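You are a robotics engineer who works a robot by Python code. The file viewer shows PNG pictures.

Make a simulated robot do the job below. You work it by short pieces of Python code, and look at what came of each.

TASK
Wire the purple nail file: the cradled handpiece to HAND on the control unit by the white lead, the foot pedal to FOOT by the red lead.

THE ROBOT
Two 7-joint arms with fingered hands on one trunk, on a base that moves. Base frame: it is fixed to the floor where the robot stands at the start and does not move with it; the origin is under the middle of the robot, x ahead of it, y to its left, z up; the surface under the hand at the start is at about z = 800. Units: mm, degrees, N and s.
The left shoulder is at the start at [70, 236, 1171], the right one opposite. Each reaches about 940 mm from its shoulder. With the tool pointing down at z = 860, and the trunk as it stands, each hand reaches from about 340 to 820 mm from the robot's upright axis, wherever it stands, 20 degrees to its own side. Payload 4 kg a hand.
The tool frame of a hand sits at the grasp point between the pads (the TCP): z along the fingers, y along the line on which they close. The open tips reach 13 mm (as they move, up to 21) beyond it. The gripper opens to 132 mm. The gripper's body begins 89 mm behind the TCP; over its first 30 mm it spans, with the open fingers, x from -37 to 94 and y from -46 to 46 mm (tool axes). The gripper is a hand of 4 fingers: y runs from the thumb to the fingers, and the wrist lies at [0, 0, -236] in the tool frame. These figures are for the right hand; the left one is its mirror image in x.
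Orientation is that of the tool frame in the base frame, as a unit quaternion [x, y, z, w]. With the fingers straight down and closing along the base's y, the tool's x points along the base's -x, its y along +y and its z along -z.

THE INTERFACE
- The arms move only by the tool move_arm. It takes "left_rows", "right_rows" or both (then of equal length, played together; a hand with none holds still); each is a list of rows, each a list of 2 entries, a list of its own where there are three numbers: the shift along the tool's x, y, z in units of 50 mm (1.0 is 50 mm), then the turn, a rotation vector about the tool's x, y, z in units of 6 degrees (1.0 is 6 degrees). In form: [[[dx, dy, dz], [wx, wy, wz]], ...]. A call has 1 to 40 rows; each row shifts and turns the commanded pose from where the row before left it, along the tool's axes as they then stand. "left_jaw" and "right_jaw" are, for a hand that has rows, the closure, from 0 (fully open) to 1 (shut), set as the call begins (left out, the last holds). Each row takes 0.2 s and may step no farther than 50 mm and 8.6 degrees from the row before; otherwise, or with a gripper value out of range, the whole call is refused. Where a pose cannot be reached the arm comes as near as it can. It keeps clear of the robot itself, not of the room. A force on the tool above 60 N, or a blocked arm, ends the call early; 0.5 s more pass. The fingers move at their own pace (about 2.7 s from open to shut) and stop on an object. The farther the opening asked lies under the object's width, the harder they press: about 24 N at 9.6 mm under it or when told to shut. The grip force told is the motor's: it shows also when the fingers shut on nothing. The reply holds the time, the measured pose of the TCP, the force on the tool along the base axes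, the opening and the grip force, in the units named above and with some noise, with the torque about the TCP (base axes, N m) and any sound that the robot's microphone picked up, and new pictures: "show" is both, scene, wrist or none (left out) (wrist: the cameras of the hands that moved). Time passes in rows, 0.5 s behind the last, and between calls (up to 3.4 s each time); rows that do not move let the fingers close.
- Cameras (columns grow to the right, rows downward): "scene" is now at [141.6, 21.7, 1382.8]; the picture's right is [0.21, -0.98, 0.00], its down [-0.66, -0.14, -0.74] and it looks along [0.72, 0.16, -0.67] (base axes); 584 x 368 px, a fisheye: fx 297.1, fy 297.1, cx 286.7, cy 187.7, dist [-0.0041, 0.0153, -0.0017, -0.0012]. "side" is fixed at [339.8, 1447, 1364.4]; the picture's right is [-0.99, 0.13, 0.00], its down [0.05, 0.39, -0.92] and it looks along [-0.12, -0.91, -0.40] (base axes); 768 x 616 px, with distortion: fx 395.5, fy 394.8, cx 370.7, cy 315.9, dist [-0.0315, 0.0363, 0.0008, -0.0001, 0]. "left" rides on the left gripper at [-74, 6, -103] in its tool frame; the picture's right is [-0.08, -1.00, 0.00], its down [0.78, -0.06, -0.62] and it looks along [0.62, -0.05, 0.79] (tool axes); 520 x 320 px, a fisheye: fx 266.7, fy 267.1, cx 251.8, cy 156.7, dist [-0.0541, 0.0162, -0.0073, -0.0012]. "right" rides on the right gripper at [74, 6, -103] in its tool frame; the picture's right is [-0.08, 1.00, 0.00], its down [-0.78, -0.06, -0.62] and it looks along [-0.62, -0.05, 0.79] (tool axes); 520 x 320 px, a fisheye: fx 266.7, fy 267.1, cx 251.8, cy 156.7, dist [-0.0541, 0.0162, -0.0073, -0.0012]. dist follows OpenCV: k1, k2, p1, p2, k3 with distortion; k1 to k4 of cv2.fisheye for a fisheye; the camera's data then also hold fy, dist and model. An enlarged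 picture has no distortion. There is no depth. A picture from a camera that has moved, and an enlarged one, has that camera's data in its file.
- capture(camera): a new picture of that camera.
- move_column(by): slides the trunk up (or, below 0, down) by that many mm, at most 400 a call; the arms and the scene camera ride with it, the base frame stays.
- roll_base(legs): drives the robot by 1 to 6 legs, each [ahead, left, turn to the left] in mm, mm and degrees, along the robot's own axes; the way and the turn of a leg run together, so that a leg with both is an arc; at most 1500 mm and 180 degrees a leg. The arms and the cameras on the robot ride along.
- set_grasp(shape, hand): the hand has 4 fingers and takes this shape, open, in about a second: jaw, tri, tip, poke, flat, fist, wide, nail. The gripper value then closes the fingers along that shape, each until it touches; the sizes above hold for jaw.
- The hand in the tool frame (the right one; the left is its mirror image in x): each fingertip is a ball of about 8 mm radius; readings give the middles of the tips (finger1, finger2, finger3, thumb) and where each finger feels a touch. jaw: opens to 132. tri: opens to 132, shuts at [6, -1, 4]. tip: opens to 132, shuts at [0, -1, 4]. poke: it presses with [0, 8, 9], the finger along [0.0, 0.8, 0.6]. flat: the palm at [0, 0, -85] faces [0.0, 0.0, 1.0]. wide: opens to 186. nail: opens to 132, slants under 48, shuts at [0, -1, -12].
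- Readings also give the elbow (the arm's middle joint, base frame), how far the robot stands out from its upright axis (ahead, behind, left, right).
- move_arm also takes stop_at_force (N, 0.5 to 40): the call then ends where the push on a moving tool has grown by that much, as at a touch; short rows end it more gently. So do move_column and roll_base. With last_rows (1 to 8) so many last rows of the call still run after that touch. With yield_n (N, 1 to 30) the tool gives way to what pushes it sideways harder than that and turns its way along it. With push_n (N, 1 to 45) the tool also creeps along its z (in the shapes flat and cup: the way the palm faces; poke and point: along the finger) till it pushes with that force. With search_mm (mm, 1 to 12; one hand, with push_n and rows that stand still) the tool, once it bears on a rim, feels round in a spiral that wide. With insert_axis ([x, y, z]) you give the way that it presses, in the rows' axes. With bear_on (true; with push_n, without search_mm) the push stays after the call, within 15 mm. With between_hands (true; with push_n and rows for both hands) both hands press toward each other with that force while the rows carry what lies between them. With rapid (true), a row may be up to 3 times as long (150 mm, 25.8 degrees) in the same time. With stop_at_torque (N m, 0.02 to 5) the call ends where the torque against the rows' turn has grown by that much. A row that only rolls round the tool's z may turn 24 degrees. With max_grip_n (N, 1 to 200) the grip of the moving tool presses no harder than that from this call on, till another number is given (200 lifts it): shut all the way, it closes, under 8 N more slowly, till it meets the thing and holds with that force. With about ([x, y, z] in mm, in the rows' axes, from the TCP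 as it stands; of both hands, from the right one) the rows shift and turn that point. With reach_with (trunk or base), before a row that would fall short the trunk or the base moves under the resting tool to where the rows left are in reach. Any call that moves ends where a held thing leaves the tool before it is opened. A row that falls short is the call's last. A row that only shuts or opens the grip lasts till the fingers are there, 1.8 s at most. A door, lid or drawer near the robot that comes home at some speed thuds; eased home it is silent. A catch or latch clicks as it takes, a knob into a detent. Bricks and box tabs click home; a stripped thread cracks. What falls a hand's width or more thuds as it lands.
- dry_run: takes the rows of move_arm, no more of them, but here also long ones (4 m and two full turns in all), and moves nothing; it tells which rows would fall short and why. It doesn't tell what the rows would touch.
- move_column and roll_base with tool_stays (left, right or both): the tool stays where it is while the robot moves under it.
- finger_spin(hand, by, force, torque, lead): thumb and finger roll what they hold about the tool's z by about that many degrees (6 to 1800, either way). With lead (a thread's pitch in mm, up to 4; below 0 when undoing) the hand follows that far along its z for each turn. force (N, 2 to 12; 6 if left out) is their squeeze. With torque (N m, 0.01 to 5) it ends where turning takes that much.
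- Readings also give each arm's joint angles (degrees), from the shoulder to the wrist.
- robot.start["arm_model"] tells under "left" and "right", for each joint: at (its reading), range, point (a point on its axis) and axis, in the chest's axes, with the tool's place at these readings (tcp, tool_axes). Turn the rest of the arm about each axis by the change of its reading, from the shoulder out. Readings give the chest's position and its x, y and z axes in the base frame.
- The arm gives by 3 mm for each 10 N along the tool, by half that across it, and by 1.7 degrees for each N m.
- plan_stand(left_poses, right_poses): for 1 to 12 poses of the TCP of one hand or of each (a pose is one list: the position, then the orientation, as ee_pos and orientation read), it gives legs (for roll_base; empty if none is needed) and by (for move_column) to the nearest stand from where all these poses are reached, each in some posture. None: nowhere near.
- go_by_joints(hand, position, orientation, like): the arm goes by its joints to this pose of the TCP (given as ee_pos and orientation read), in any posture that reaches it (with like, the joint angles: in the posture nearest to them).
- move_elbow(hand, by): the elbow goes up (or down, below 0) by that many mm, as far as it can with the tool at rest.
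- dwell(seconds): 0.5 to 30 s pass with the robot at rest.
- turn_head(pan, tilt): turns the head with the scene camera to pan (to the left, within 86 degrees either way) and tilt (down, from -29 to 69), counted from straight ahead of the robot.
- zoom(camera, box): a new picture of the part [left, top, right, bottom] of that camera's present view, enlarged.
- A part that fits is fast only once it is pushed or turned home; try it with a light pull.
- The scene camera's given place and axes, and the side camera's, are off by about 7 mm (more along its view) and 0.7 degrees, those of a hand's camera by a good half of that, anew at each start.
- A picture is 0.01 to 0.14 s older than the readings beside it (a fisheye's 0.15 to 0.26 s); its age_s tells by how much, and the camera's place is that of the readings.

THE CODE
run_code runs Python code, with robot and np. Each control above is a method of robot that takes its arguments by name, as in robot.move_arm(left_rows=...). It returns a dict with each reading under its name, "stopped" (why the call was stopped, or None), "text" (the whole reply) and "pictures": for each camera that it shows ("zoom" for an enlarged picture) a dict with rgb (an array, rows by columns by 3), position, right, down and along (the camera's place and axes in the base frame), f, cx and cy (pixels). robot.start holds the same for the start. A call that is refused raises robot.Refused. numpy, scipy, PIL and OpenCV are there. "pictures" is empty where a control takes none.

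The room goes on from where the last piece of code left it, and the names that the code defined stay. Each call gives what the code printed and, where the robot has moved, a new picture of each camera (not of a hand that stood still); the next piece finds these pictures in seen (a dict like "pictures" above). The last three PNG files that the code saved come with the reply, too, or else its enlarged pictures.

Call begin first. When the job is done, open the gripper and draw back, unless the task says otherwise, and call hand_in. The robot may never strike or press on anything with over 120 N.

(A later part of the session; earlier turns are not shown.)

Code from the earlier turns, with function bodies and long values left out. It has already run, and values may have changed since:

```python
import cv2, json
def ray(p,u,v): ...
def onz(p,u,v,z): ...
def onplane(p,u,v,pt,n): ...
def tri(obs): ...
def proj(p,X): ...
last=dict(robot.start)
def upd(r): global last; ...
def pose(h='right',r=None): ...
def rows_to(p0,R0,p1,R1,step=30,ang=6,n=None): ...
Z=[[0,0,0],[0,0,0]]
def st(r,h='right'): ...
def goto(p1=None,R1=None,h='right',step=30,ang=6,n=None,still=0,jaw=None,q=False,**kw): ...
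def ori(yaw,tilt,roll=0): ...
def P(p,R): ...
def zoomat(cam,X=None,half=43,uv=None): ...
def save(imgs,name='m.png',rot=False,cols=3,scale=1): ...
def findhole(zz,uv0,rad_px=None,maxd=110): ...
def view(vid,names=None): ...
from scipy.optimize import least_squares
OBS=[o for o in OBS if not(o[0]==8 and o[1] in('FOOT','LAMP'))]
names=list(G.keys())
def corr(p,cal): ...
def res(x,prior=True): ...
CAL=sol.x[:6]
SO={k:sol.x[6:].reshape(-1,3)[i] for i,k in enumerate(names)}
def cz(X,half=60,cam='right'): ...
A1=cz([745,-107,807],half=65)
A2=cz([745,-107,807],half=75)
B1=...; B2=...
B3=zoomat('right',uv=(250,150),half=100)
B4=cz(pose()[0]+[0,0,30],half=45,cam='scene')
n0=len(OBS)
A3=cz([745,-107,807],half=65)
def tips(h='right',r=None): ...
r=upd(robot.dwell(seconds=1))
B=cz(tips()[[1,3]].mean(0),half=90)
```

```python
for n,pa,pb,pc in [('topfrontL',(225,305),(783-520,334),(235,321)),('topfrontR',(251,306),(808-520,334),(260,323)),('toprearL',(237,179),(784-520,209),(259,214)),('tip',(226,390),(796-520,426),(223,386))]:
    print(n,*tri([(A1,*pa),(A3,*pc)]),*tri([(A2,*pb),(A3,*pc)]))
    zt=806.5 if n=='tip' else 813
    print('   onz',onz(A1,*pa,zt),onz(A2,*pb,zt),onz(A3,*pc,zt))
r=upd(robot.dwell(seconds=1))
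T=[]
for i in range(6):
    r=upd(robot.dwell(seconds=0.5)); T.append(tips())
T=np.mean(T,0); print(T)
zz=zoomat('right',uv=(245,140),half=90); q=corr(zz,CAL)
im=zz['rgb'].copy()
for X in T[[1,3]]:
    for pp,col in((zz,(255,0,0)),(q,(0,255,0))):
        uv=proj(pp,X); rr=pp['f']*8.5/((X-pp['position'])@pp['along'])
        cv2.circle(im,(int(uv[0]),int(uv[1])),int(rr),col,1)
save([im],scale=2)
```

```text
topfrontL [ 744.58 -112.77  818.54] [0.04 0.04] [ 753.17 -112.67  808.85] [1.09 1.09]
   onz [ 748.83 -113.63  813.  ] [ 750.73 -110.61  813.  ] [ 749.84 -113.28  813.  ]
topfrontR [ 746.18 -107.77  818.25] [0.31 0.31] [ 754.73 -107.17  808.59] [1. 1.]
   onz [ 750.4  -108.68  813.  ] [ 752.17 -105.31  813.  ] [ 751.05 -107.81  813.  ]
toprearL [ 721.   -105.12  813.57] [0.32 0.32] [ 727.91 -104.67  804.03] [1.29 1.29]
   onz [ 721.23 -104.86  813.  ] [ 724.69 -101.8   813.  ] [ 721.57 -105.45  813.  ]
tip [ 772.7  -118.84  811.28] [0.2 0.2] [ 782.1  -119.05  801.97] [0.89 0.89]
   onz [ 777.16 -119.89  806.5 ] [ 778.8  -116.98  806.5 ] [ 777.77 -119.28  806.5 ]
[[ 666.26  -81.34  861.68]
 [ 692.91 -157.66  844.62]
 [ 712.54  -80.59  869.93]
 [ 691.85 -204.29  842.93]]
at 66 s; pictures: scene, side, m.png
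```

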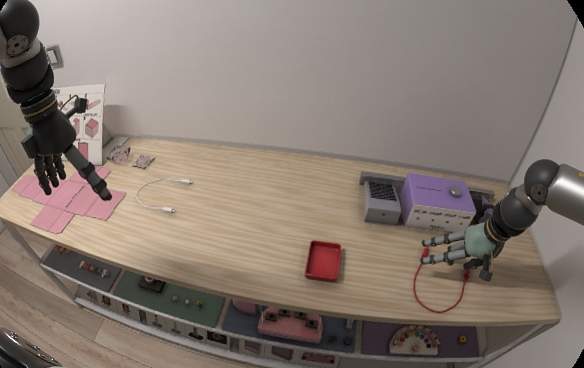

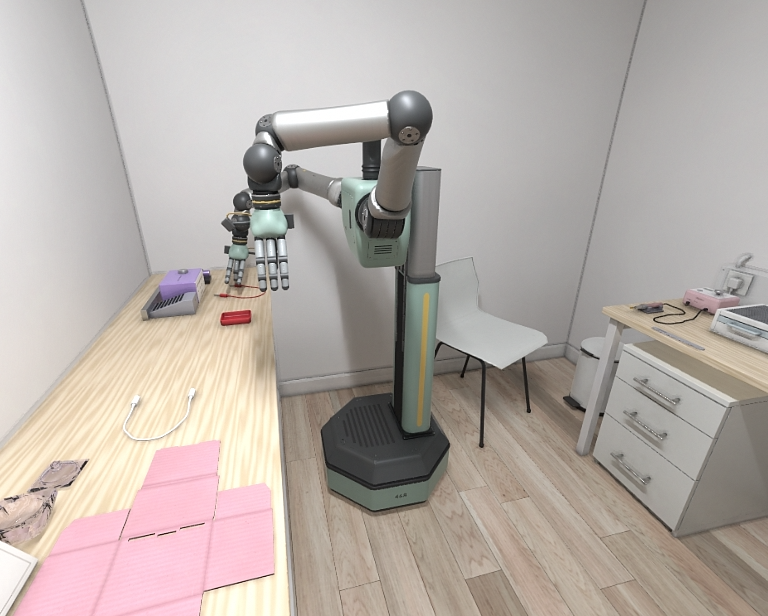

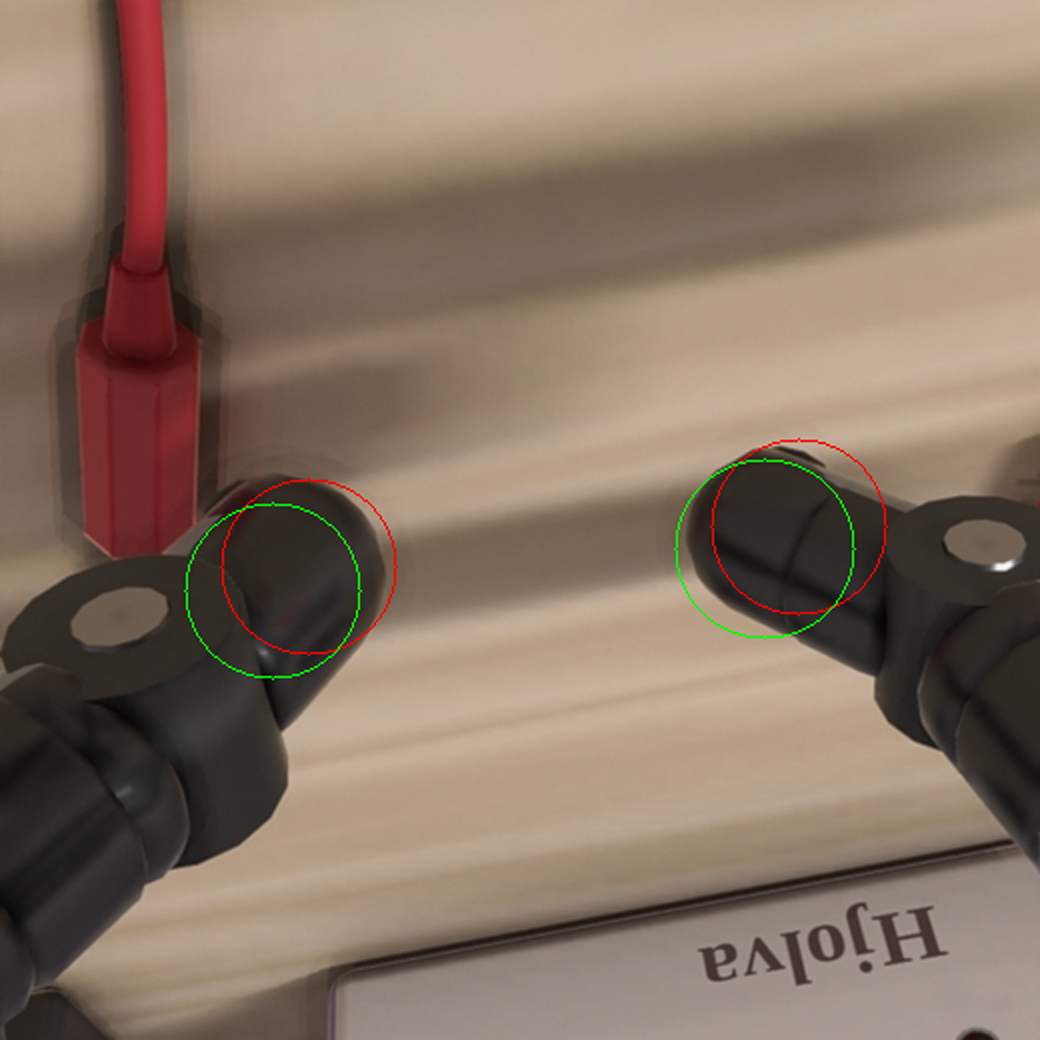

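```python
TIPOBS=[({a_:b_ for a_,b_ in zz.items() if a_!='rgb'},285/2,568/2,T[3].copy()),({a_:b_ for a_,b_ in zz.items() if a_!='rgb'},772/2,532/2,T[1].copy())]
def fit():
    vids=sorted(set(o[0] for o in OBS))
    def res2(x):
        cal=x[:6]; Xs=x[6:24].reshape(-1,3); V=x[24:].reshape(-1,6); out=[]
        for vid,k,p,u,v,rad in OBS:
            q=corr(corr(p,cal),V[vids.index(vid)]); X=Xs[names.index(k)]
            o,d=ray(q,u,v); out+=list(((X-o)-d*((X-o)@d))/0.12)
        for p,u,v,X in TIPOBS:
            o,d=ray(corr(p,cal),u,v); out+=list(((X-o)-d*((X-o)@d))/0.4)
        out+=list(cal[:3]/3)+list(cal[3:]/0.5)+list((V[:,:3]/0.7).ravel())+list((V[:,3:]/0.15).ravel())
        return np.array(out)
    s=least_squares(res2,np.r_[CAL,np.array([SO[k] for k in names]).ravel(),np.zeros(6*len(vids))],loss='soft_l1')
    return s.x[:6],{k:s.x[6:24].reshape(-1,3)[i] for i,k in enumerate(names)},s.x[24:].reshape(-1,6),s
CAL,SO,V,s_=fit(); print(CAL); print(SO); print(V); print(np.abs(s_.fun[:3*len(OBS)]).mean()*0.12)
def ortho(p,c,yaw,z,half=45,s=8,grid=True):
    n=np.array([np.cos(np.radians(yaw)),np.sin(np.radians(yaw)),0]); t=np.array([-n[1],n[0],0])
    N=int(2*half*s); a=(np.arange(N)-N/2)/s
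    L,F=np.meshgrid(-a,-a)
    X=np.array([c[0],c[1],z])+F[...,None]*n+L[...,None]*t-p['position']
    dep=X@p['along']; u=p['cx']+p['f']*(X@p['right'])/dep; v=p['cy']+p['f']*(X@p['down'])/dep
    im=cv2.remap(p['rgb'],u.astype(np.float32),v.astype(np.float32),cv2.INTER_CUBIC)
    if grid:
        ov=im.copy()
        for k in range(-int(half//10),int(half//10)+1):
            col=(0,255,0) if k==0 else (0,160,255); w=int(N/2+k*10*s)
            cv2.line(ov,(w,0),(w,N),col,1); cv2.line(ov,(0,w),(N,w),col,1)
        im=cv2.addWeighted(im,0.5,ov,0.5,0)
    return im
PIN=np.array([0,-0.7,4.5])   # pinch centre in the tool frame
def gopinch(X,R,fix=True,**kw):
    p=np.array(X,float)-R.apply(PIN)
    r=goto(p,R,q=fix,**kw)
    if fix:
        upd(robot.dwell(seconds=0.5))
        r=goto(p,R,n=1,still=3)
    return r
TZ=801.5
gopinch([734.5,-106.8,TZ+35],ori(-16,20,0),jaw=0.78)
zz=cz([740,-108,808],half=90)
save([zz['rgb'][::-1,::-1],ortho(zz,[734.5,-106.8],-16,TZ+6.5)])
```

```text
[ 2.79 -0.2   0.67  0.09 -0.24  0.21]
{'pedal': array([807.9 ,  20.27, 841.15]), 'DC': array([820.68, -74.  , 840.87]), 'HAND': array([ 825.9 , -117.41,  840.79]), 'FOOT': array([ 830.94, -160.88,  840.74]), 'LAMP': array([ 836.06, -204.41,  840.63]), 'hp': array([ 836.48, -317.73,  840.76])}
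[[-1.34  0.23 -0.78 -0.04 -0.06  0.02]
 [ 0.15 -0.31  0.47  0.07  0.02  0.06]
 [ 0.18 -0.4   0.23  0.06  0.02 -0.03]
 [-0.6   0.06 -0.05  0.   -0.09  0.02]
 [ 0.39  0.1  -0.11 -0.02  0.05 -0.02]
 [ 0.92 -0.79  0.08  0.07  0.03  0.01]
 [-0.18  0.03  0.03 -0.02  0.    0.01]
 [-0.12  0.39 -0.29 -0.06 -0.02  0.03]
 [-0.21  0.01  0.   -0.   -0.04 -0.  ]
 [-0.1   0.06  0.5  -0.01 -0.   -0.04]]
0.015963767569615886
t 68.3 stop None pos [ 734.2 -105.4  841.2] q [0.14, 0.975, -0.025, 0.172] F [0.5, 0.4, 0.6] open 28.6 gf 0.0
at 68 s; pictures: scene, right, side, m.png
```

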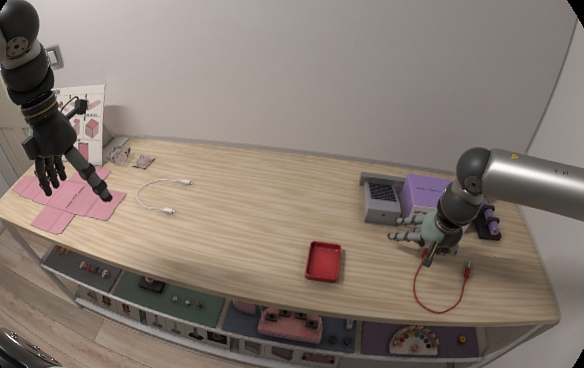

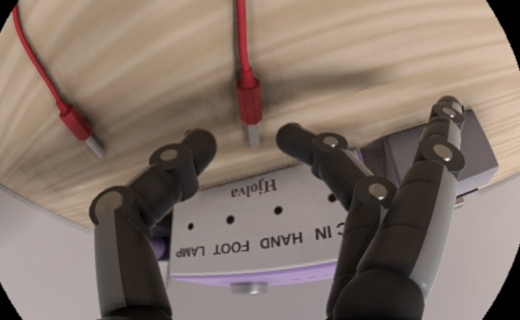

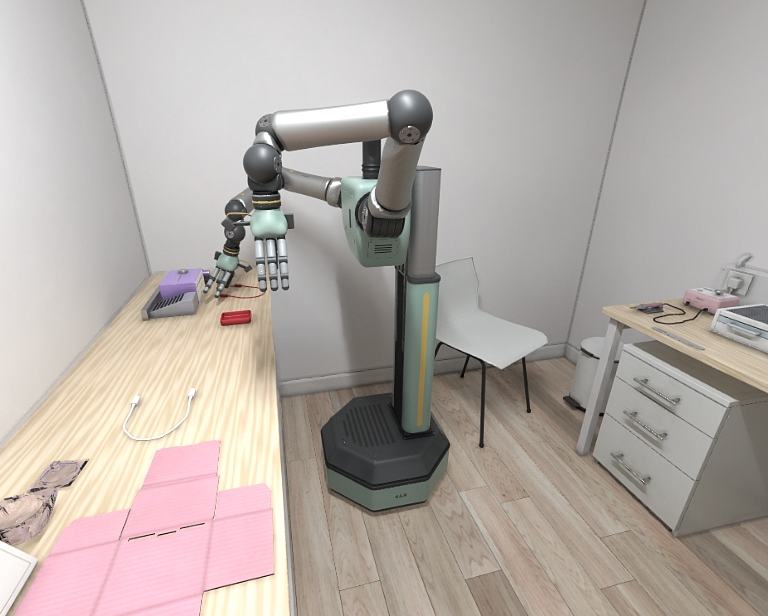

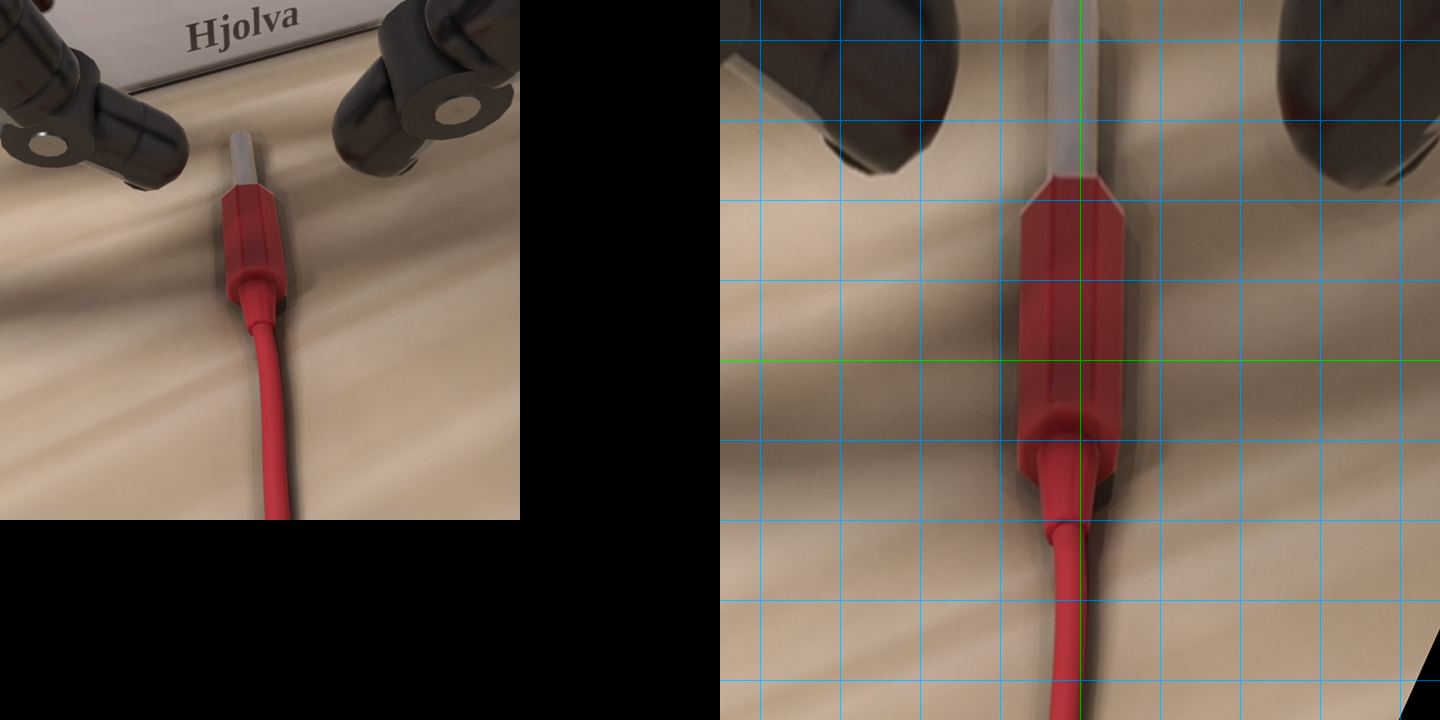

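```python
def nt(yaw): 
    n=np.array([np.cos(np.radians(yaw)),np.sin(np.radians(yaw)),0]); return n,np.array([-n[1],n[0],0])
def pinch(): 
    p,R=pose(); return p+R.apply(PIN)
n_,t_=nt(-16); X=np.array([734.5,-106.8,0])+1.0*t_
Rg=ori(-16.7,20,0)
gopinch([X[0],X[1],TZ+20],Rg)
r=gopinch([X[0],X[1],TZ+6],Rg,fix=False,step=1.5,stop_at_force=2.5)
r=upd(robot.dwell(seconds=0.6)); print(r['right_mean force'],pinch(),tips())
z1=cz(pinch(),half=70)
save([z1],rot=True)
```

```text
t 70.3 stop None pos [ 734.1 -104.   824.5] q [0.144, 0.974, -0.026, 0.172] F [0.1, 0.4, -0.2] open 28.6 gf 0.3
t 72.5 stop stopped in row 8 (right hand): the force on the tool changed by as much as was asked; the commanded pose now lies on the row's line, as far along as the tool got pos [ 734.2 -106.1  814.9] q [0.145, 0.974, -0.026, 0.171] F [-0.7, 1.4, 0.1] open 28.9 gf 0.0
[-0.03, -0.1, -0.1] [ 735.57 -107.22  810.77] [[ 738.99   -2.78  816.01]
 [ 742.97  -85.12  810.46]
 [ 781.58  -14.38  832.21]
 [ 728.33 -129.27  813.05]]
at 73 s; pictures: scene, right, side, m.png
```

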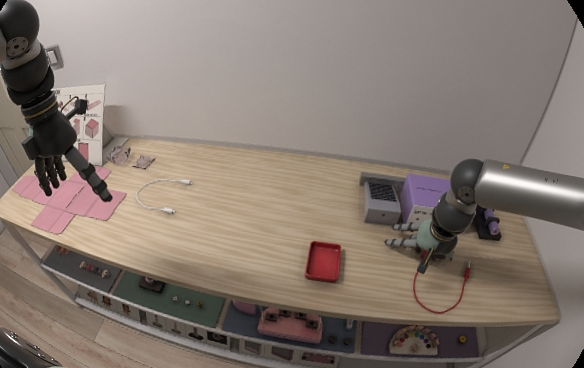

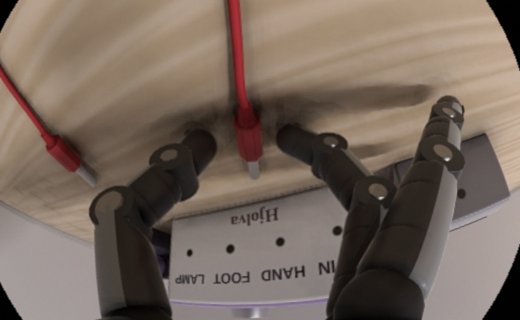

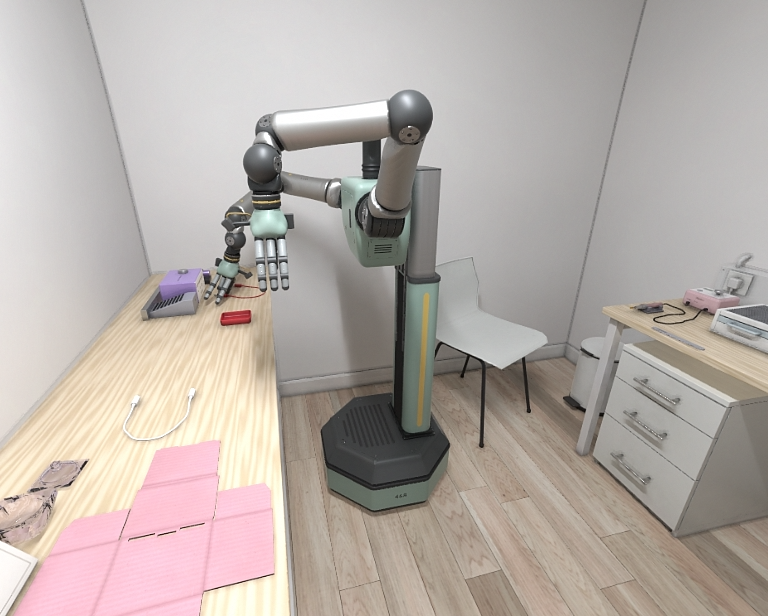

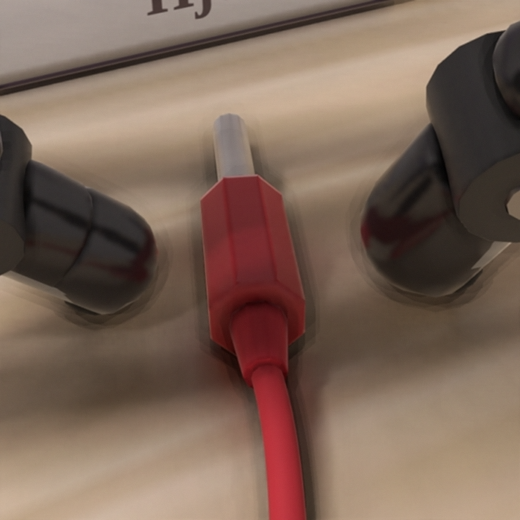

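```python
def mv(d,h='right',n=None,step=10,still=0,q=False,**kw):
    p,R=pose(h); return goto(p+np.array(d,float),R,h=h,n=n,step=step,still=still,q=q,**kw)
mv([0.2,0.5,-0.7],n=1,still=1)
r=mv([0,0,0],n=1,still=8,jaw=1.0,max_grip_n=20); print(r['text'])
z1=cz(pinch(),half=70)
r=mv([0,0,25],step=5,still=3); print(r['right_fingertips'])
z2=cz(pinch(),half=70)
z3=cz(pinch()+[0,0,10],half=50,cam='side')
save([z1['rgb'][::-1,::-1],z2['rgb'][::-1,::-1],z3])
```

```text
t 73.6 stop None pos [ 733.3 -104.3  815.9] q [0.145, 0.974, -0.027, 0.171] F [-1.0, -1.2, 2.5] open 29.3 gf 0.0
t 75.9 stop None pos [ 733.7 -103.8  816.3] q [0.145, 0.974, -0.026, 0.172] F [0.8, -0.8, 3.7] open 6.9 gf 4.7
t: 75.9
left_ee_pos: [450.0, 564.8, 1091.7]
left_orientation: [-0.045, 0.999, -0.001, -0.001]
left_wrist_force: [0.4, 0.3, -0.2]
left_mean force: [-0.1, -0.09, 0.21]
left_torque: [0.03, 0.0, 0.01]
left_opening: 131.9
left_gripper_force: 0.1
left_shape: jaw
left_fingertips: [[-23.0, 74.4, 4.9], [0.5, 74.2, 4.0], [23.2, 73.6, 5.2], [-0.2, -75.7, 3.9]]
left_joint angles: [3.9, 133.4, 4.7, 115.0, -76.2, 42.5, -149.2]
left_elbow: [147.7, 573.5, 1415.0]
right_ee_pos: [733.7, -103.8, 816.3]
right_orientation: [0.145, 0.974, -0.026, 0.172]
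right_wrist_force: [0.8, -0.8, 3.7]
right_mean force: [-0.21, -1.2, 4.0]
right_torque: [0.01, -0.01, 0.02]
right_opening: 6.9
right_gripper_force: 4.7
right_shape: tip
right_fingertips: [[22.6, 92.7, -4.1], [0.0, 10.1, 4.9], [-23.3, 92.8, -3.4], [0.1, -15.1, 4.0]]
right_touch: [-, [0.5, 3.8, 7.3], -, [1.1, -10.0, 6.5]]
right_joint angles: [103.6, 35.5, -120.8, 100.0, -64.1, -13.0, 85.0]
right_elbow: [506.2, -300.5, 1227.2]
right joints allow a turn about the tool's z of: [90.0, -260.0]
trunk travel left (down, up): [-652.0, 288.0]
robot x, y, heading: [108.7, 78.4, 5.1]
stands out: [673.0, 288.0, 569.0, 496.0]
chest position: [111.7, 81.6, 1173.4]
chest axes: [[0.9959, 0.0905, -0.0026], [-0.0905, 0.9959, -0.0007], [0.0025, 0.001, 1.0]]
head pan, tilt: [12.3, 42.0]
t 77.2 stop stopped in row 5 (right hand): the held thing left the tool; the commanded pose is now the measured one pos [ 734.7 -105.1  829.3] q [0.145, 0.974, -0.026, 0.171] F [-0.7, -1.0, 0.2] open 0.0 gf 1.2
[[23.4, 102.1, -11.4], [0.5, 5.2, 4.5], [-23.0, 101.8, -12.3], [0.1, -9.3, 3.7]]
at 77 s; pictures: scene, right, side
```

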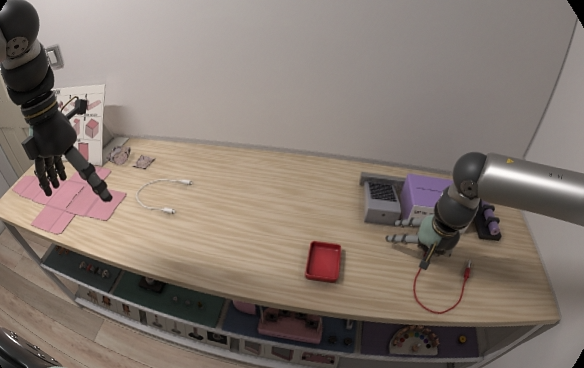

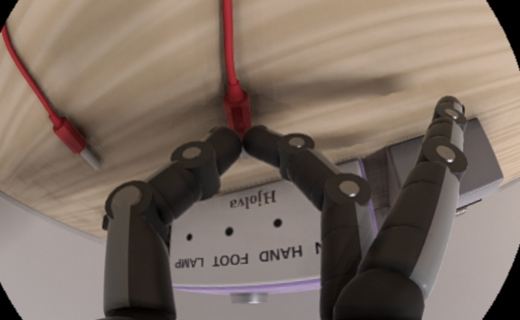

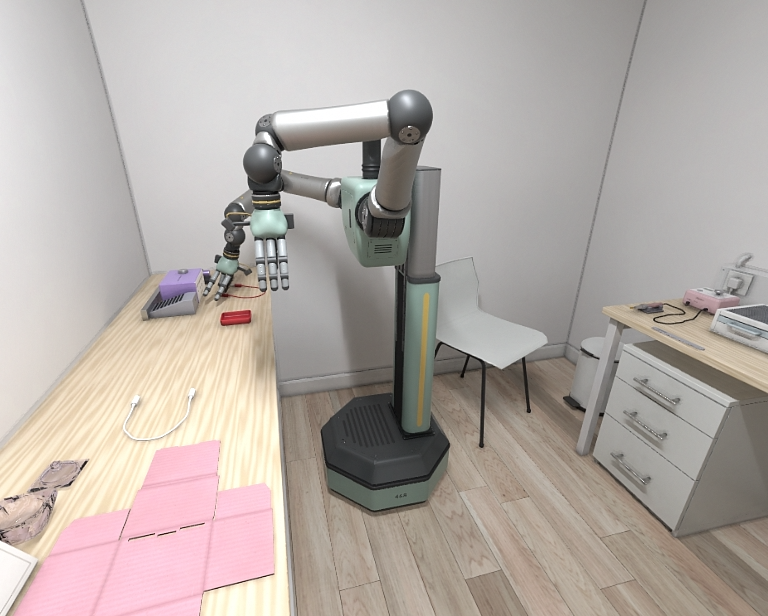

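View /workdir/runs/start0/m.png

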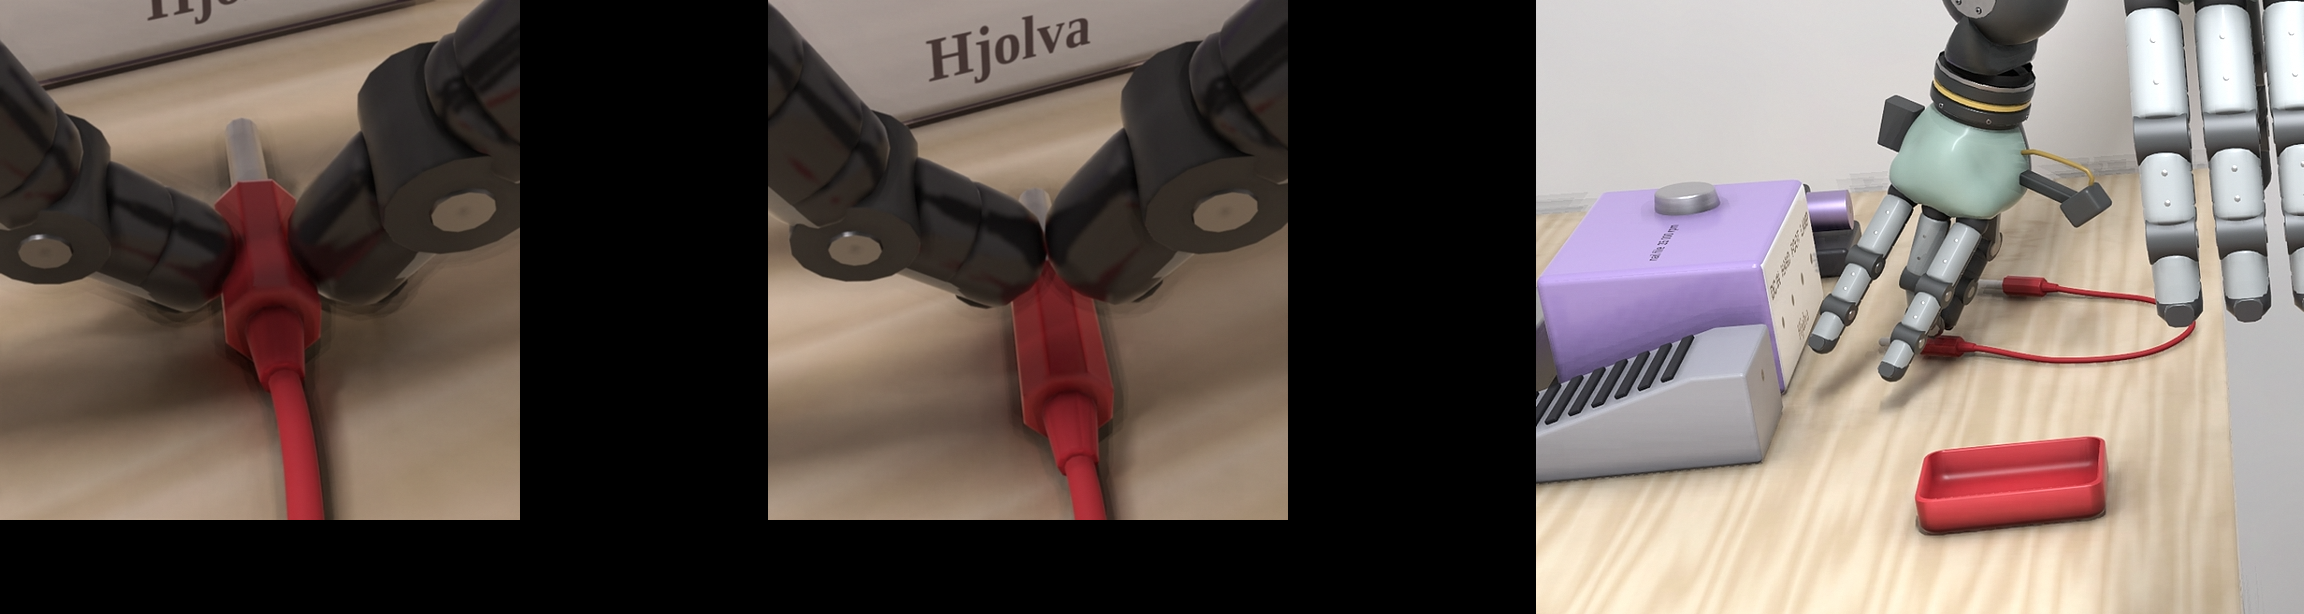

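```python
r=mv([-15,0,35],jaw=0.7,still=2)
r=goto(pose()[0],ori(-16.7,0,0))
r=upd(robot.set_grasp(shape='nail',hand='right'))
PIN=np.array([0,-1.0,-11.7])
r=goto(n=1,still=12,jaw=0.81); print(r['right_fingertips'])
gopinch([733,-105,TZ+35],ori(-16.7,0,0))
zz=cz([740,-108,808],half=90)
save([zz['rgb'][::-1,::-1],ortho(zz,[734.5,-106.8],-16,TZ+6.5)])
```

```text
t 78.6 stop None pos [ 718.8 -106.2  864.5] q [0.144, 0.974, -0.026, 0.171] F [0.6, 0.2, -0.1] open 37.8 gf 0.1
t 80.6 stop None pos [ 719.2 -106.8  863.2] q [0.147, 0.989, 0.002, 0.001] F [0.0, -0.4, -0.4] open 37.8 gf 0.1
t 86.4 stop None pos [ 719.2 -106.6  863.2] q [0.147, 0.989, 0.002, 0.001] F [0.0, 0.9, 0.0] open 25.1 gf 0.0
[[22.9, 101.0, -10.8], [-0.3, 21.1, -11.1], [-23.0, 101.8, -12.3], [0.0, -21.5, -12.1]]
t 89.4 stop None pos [ 733.5 -103.2  825.1] q [0.147, 0.989, 0.002, 0.001] F [-0.1, -0.6, 0.5] open 25.1 gf 0.0
at 89 s; pictures: scene, right, side, m.png
```

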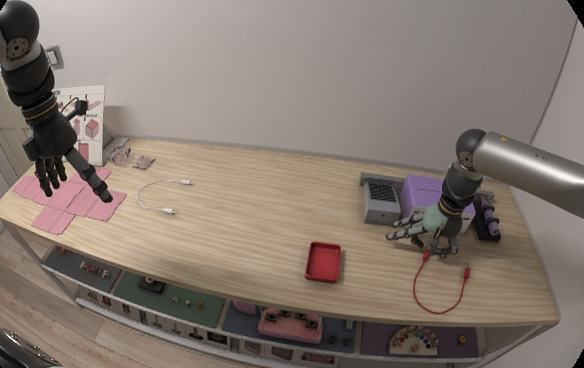

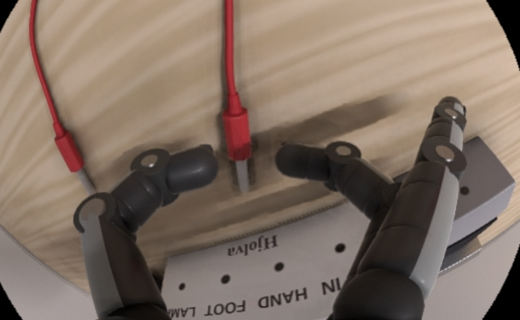

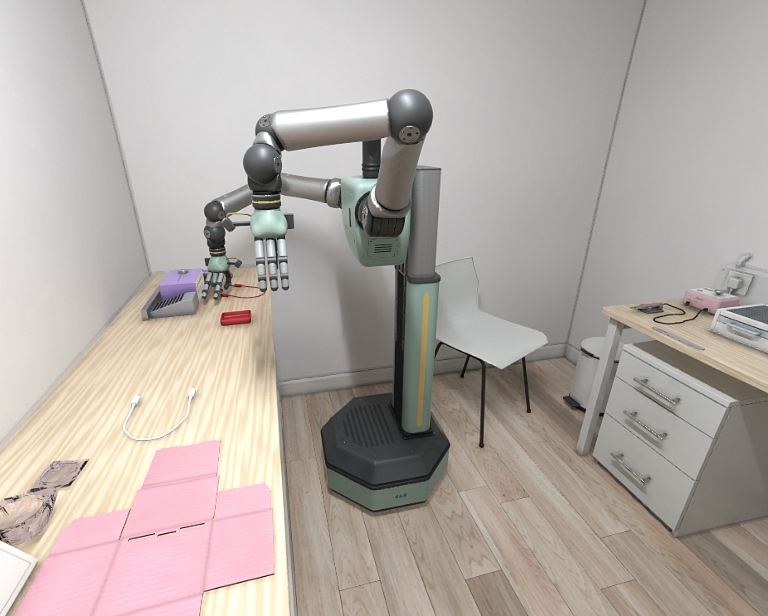

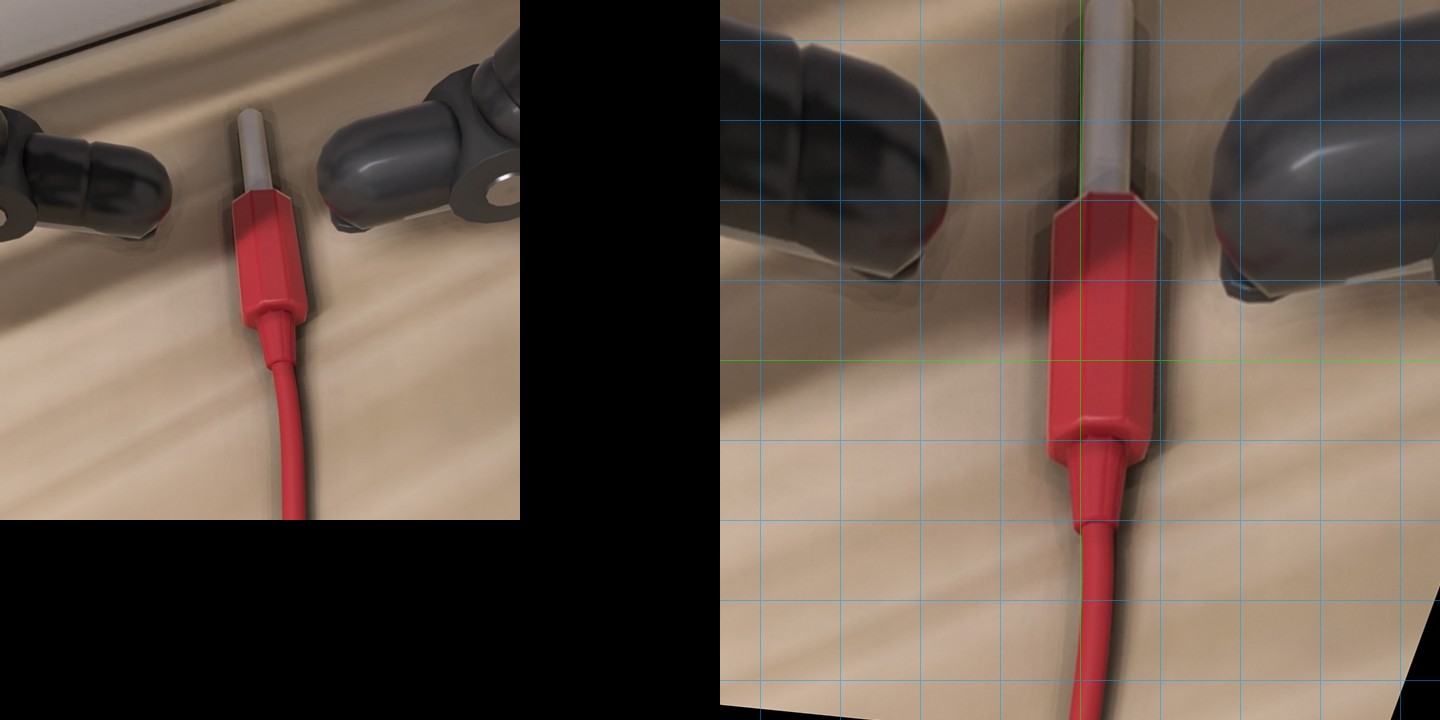

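```python
n_,t_=nt(-16); X=np.array([734.5,-106.8,0])-2.7*t_
d=X-pinch(); d[2]=-18; print(d)
mv(d,still=2)
z0=cz(pinch(),half=80)
r=mv([0,0,-14],step=1.5,stop_at_force=2.5); print(pinch())
r=upd(robot.move_arm(right_rows=[Z]*5,push_n=3)); st(r); print(pinch(),r['right_mean force'])
z1=cz(pinch(),half=80)
r=upd(robot.move_arm(right_rows=[Z]*10,right_jaw=1.0,max_grip_n=5,push_n=3)); st(r); print(r['right_fingertips'],r.get('right_touch'),r['right_mean force'])
z2=cz(pinch(),half=80)
r=mv([0,0,24],step=8,still=3); print(r['right_fingertips'],r.get('right_touch'))
z3=cz(pinch(),half=80)
save([z0,z1,z2,z3],rot=True,cols=2)
```

```text
[  0.58  -5.2  -18.  ]
t 90.3 stop None pos [ 733.8 -108.8  808.1] q [0.147, 0.989, 0.002, 0.001] F [-0.1, 0.2, -0.4] open 25.1 gf 0.0
t 93.1 stop stopped in row 10 (right hand): the force on the tool changed by as much as was asked; the commanded pose now lies on the row's line, as far along as the tool got pos [ 737.  -110.   797.4] q [0.147, 0.989, 0.002, 0.001] F [0.0, 0.5, -0.8] open 25.7 gf 0.0
[ 736.68 -111.    809.1 ]
t 94.2 stop None pos [ 736.9 -110.   797.4] q [0.147, 0.989, 0.002, 0.001] F [-0.4, -0.3, 2.8] open 25.4 gf 0.2
[ 736.58 -111.    809.1 ] [0.06, -0.54, 2.81]
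t 96.5 stop None pos [ 734.9 -108.1  798.9] q [0.146, 0.989, 0.01, 0.002] F [1.0, 1.4, 2.9] open 9.3 gf 5.3
[[23.7, 95.6, -6.1], [0.2, 10.7, -10.8], [-23.5, 95.1, -6.1], [0.3, -15.6, -13.7]] [[23.8, 95.0, -0.2], [-0.3, 5.3, -11.0], [-22.4, 94.7, 1.3], [0.5, -8.3, -12.8]] [0.25, 0.88, 3.5]
t 97.7 stop None pos [ 735.  -108.8  820.9] q [0.147, 0.989, 0.001, 0.002] F [0.8, -0.5, 0.7] open 9.3 gf 4.3
[[22.6, 92.1, -4.2], [0.2, 10.7, -10.8], [-23.2, 92.5, -3.7], [0.3, -15.6, -13.7]] [None, [-0.5, 5.2, -11.1], None, [-0.6, -8.7, -13.5]]
at 98 s; pictures: scene, right, side, m.png
```

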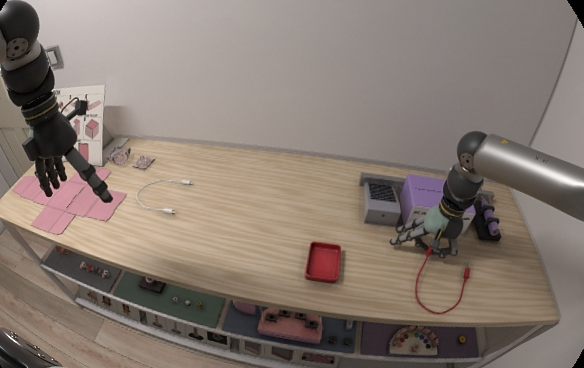

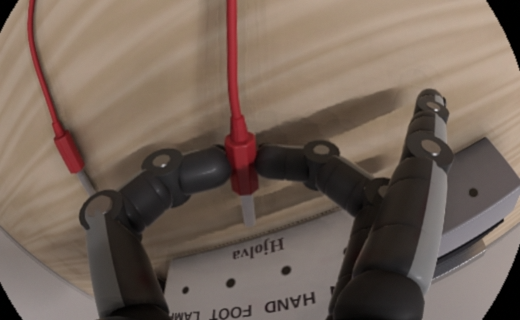

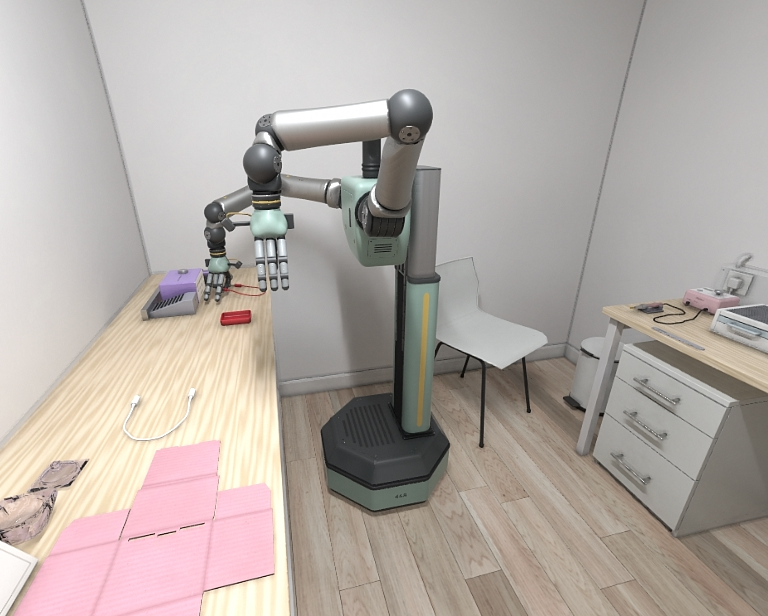

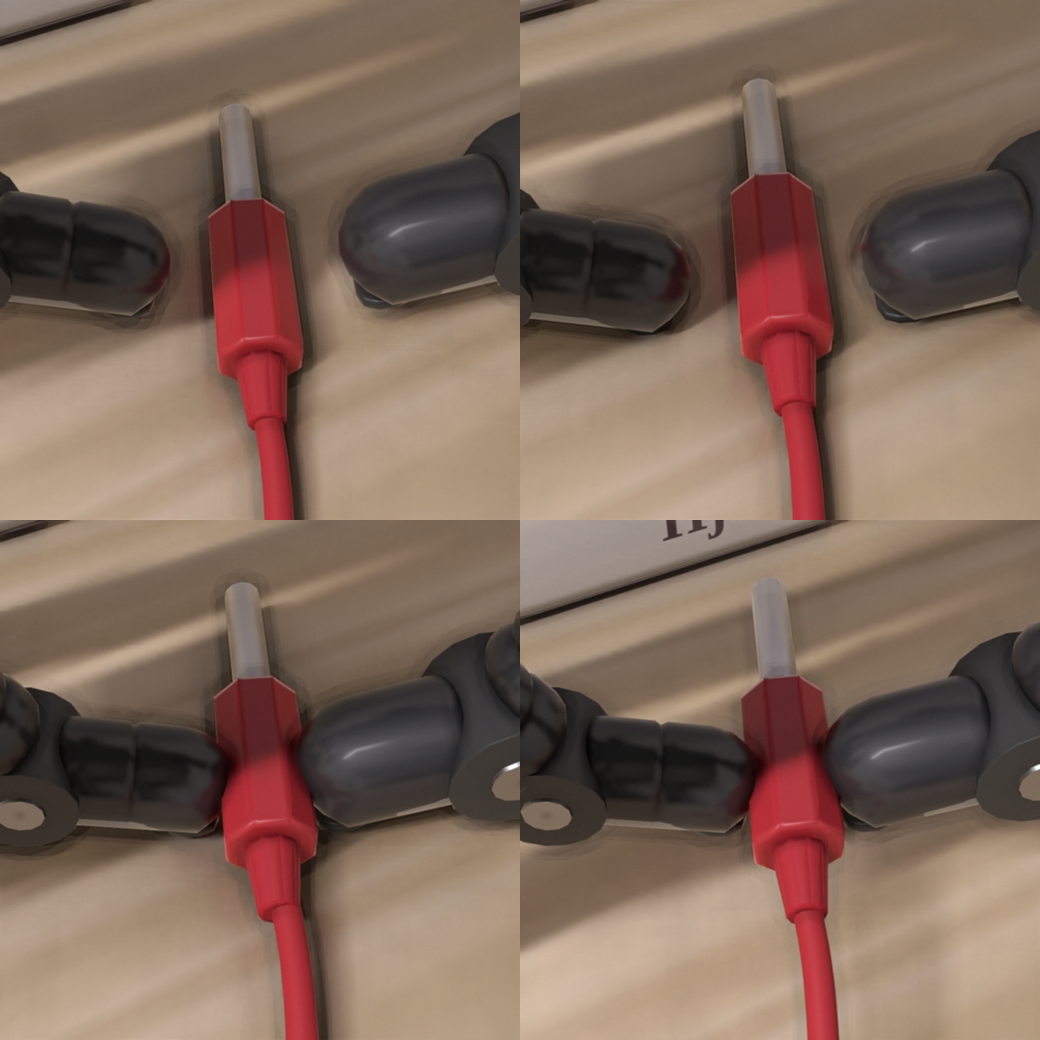

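```python
ims=[]
for g in [10,16,24]:
    r=upd(robot.move_arm(right_rows=[Z]*6,right_jaw=1.0,max_grip_n=g)); st(r); print(r['right_fingertips'],r.get('right_touch'),r['right_mean force'])
    ims.append(zoomat('right',uv=(243,165),half=80))
    if r['stopped']: break
zs_=cz(pinch()+[0,0,10],half=45,cam='side')
save(ims,rot=True); save([zs_],'s.png')
```

```text
t 99.3 stop None pos [ 734.9 -108.7  820.8] q [0.147, 0.989, 0.001, 0.002] F [0.8, -0.9, -0.3] open 8.2 gf 10.2
[[23.1, 89.0, -1.2], [-0.5, 10.2, -10.6], [-22.9, 78.6, 3.4], [-0.2, -15.4, -12.5]] [None, [0.1, 3.8, -11.6], None, [-0.4, -8.4, -13.2]] [0.03, 0.08, -0.17]
t 100.6 stop None pos [ 734.9 -108.7  820.8] q [0.147, 0.989, 0.001, 0.002] F [0.7, -0.2, -0.5] open 6.5 gf 16.4
[[23.1, 89.0, -1.2], [-0.5, 10.2, -10.6], [-23.1, 77.9, 4.7], [-0.2, -15.4, -12.5]] [None, [-1.0, 5.3, -11.4], None, [-0.8, -7.8, -13.9]] [-0.1, -0.13, -0.27]
t 101.9 stop None pos [ 734.9 -108.7  820.8] q [0.147, 0.989, 0.001, 0.002] F [0.5, -0.2, -0.8] open 5.9 gf 23.9
[[23.1, 89.0, -1.2], [-0.5, 10.2, -10.6], [-23.1, 77.9, 4.7], [0.2, -12.8, -13.0]] [None, [-0.3, 4.8, -10.8], None, [-0.6, -8.0, -13.2]] [-0.02, 0.13, 0.18]
at 102 s; pictures: scene, right, side, m.png, s.png
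```

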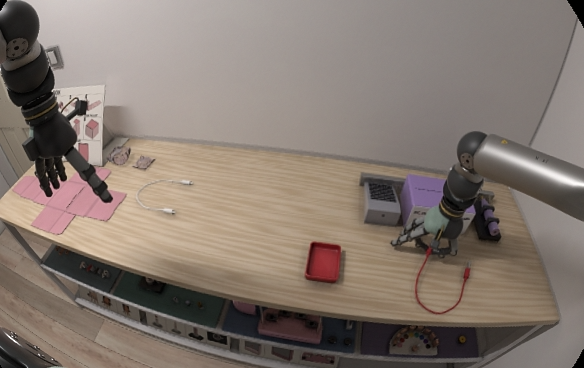

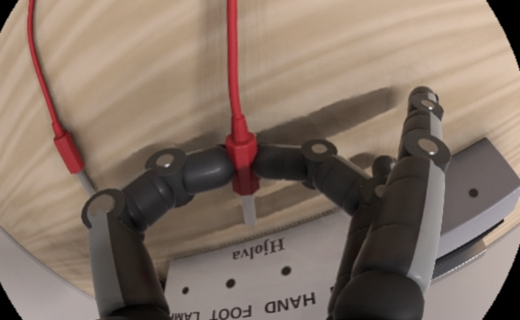

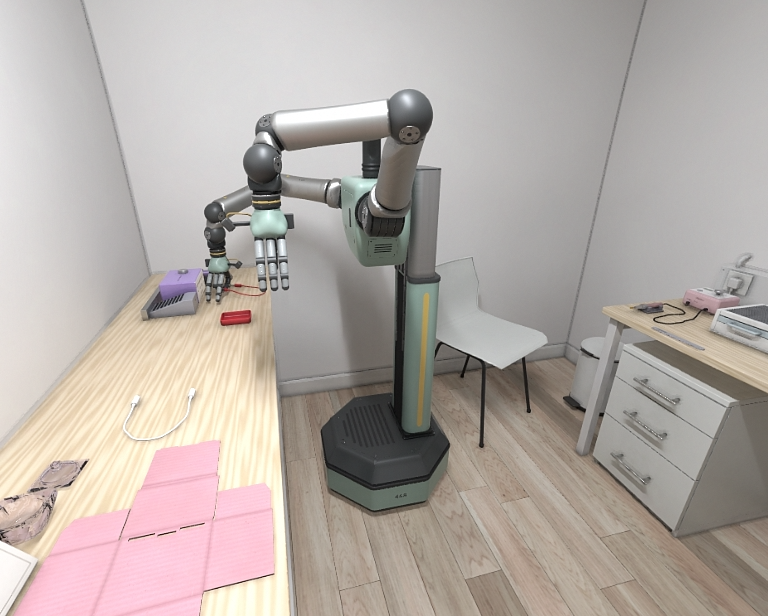

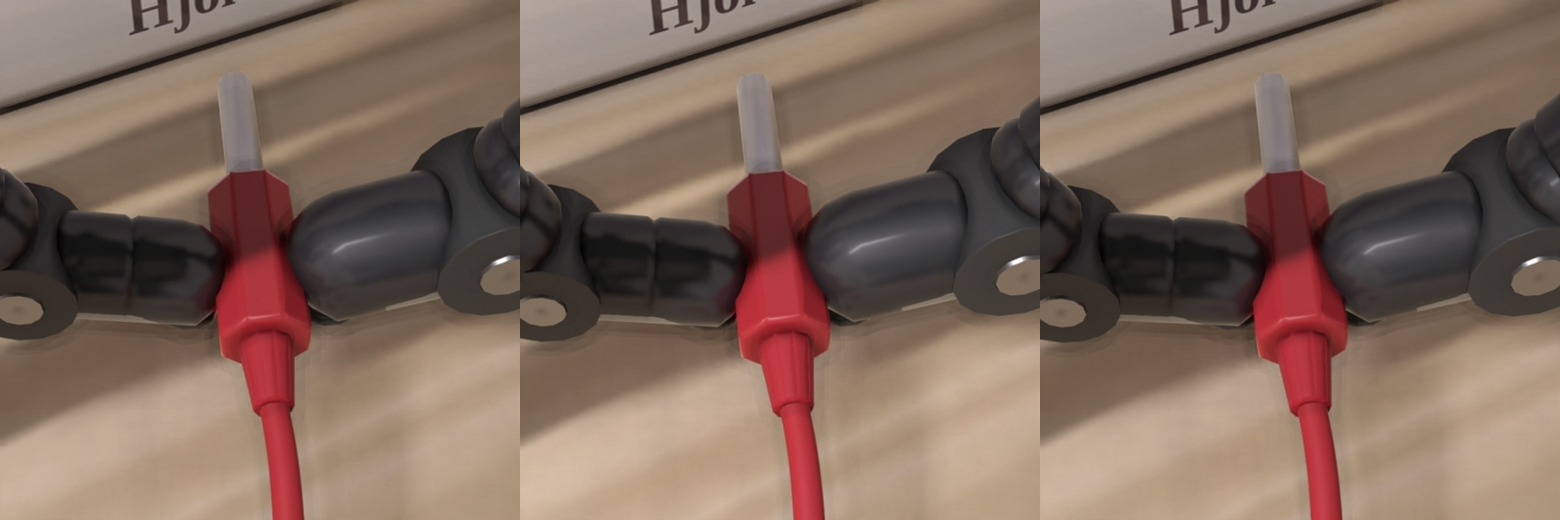

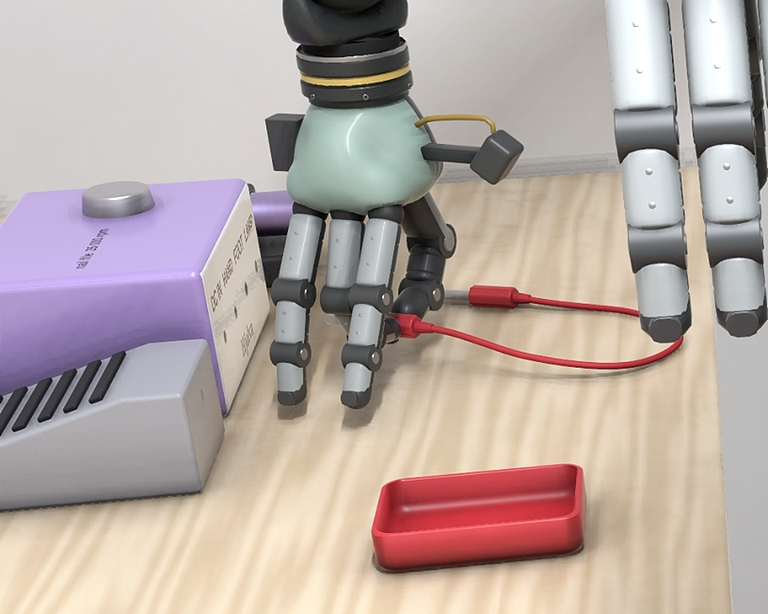

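```python
pic=corr(robot.capture(camera='right')['pictures']['right'],CAL)
p,R=pose()
def toolpt(pic,u,v,x):
    p,R=pose(); X=onplane(pic,u,v,p+R.apply([x,0,0]),R.apply([1,0,0])); return R.inv().apply(X-p)
for n,uv,x in [('thumb d',(165,163),11),('thumb m',(100,207),12),('mid d',(318,151),9),('mid m',(380,190),10),('f1 d',(427,103),32),('f1 m',(425,147),33)]:
    print(n,toolpt(pic,*uv,x))
for j,g in [(1.0,6),(0.94,24),(0.96,24),(1.0,12)]:
    r=upd(robot.move_arm(right_rows=[Z]*8,right_jaw=j,max_grip_n=g)); st(r); print(j,g,r['right_fingertips'])
    if r['stopped']: break
save([zoomat('right',uv=(243,165),half=80)],rot=True)
# unit corners from the earlier scene zoom are rough; take a fresh look
```

```text
thumb d [ 11.   -32.77 -23.48]
thumb m [ 12.   -53.12 -48.22]
mid d [  9.    28.07 -19.43]
mid m [ 10.    45.59 -44.55]
f1 d [ 32.    71.8  -23.23]
f1 m [ 33.    52.1  -51.92]
t 103.6 stop None pos [ 734.9 -108.8  820.8] q [0.147, 0.989, 0.001, 0.002] F [-0.3, 0.3, -0.1] open 6.1 gf 5.6
1.0 6 [[23.1, 89.0, -1.2], [-0.5, 10.3, -9.8], [-23.1, 77.9, 4.7], [-0.1, -15.4, -12.2]]
t 105.4 stop None pos [ 734.9 -108.7  820.8] q [0.147, 0.989, 0.001, 0.002] F [-0.4, -1.5, -0.5] open 8.4 gf 0.0
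0.94 24 [[23.1, 89.0, -1.2], [0.2, 10.2, -10.3], [-23.1, 77.9, 4.7], [0.0, -17.1, -11.8]]
t 107.5 stop None pos [ 734.9 -108.7  820.8] q [0.147, 0.989, 0.001, 0.002] F [-0.8, 0.4, 1.2] open 7.2 gf 5.0
0.96 24 [[22.7, 81.1, 2.8], [0.2, 9.9, -10.2], [-22.7, 79.8, 3.7], [1.0, -16.0, -11.0]]
t 109.3 stop None pos [ 734.9 -108.7  820.8] q [0.147, 0.989, 0.001, 0.002] F [0.0, -0.1, 1.1] open 6.8 gf 11.5
1.0 12 [[22.9, 77.9, 3.7], [0.2, 9.9, -10.2], [-24.0, 78.0, 2.4], [0.4, -14.6, -12.5]]
at 109 s; pictures: scene, side, m.png
```

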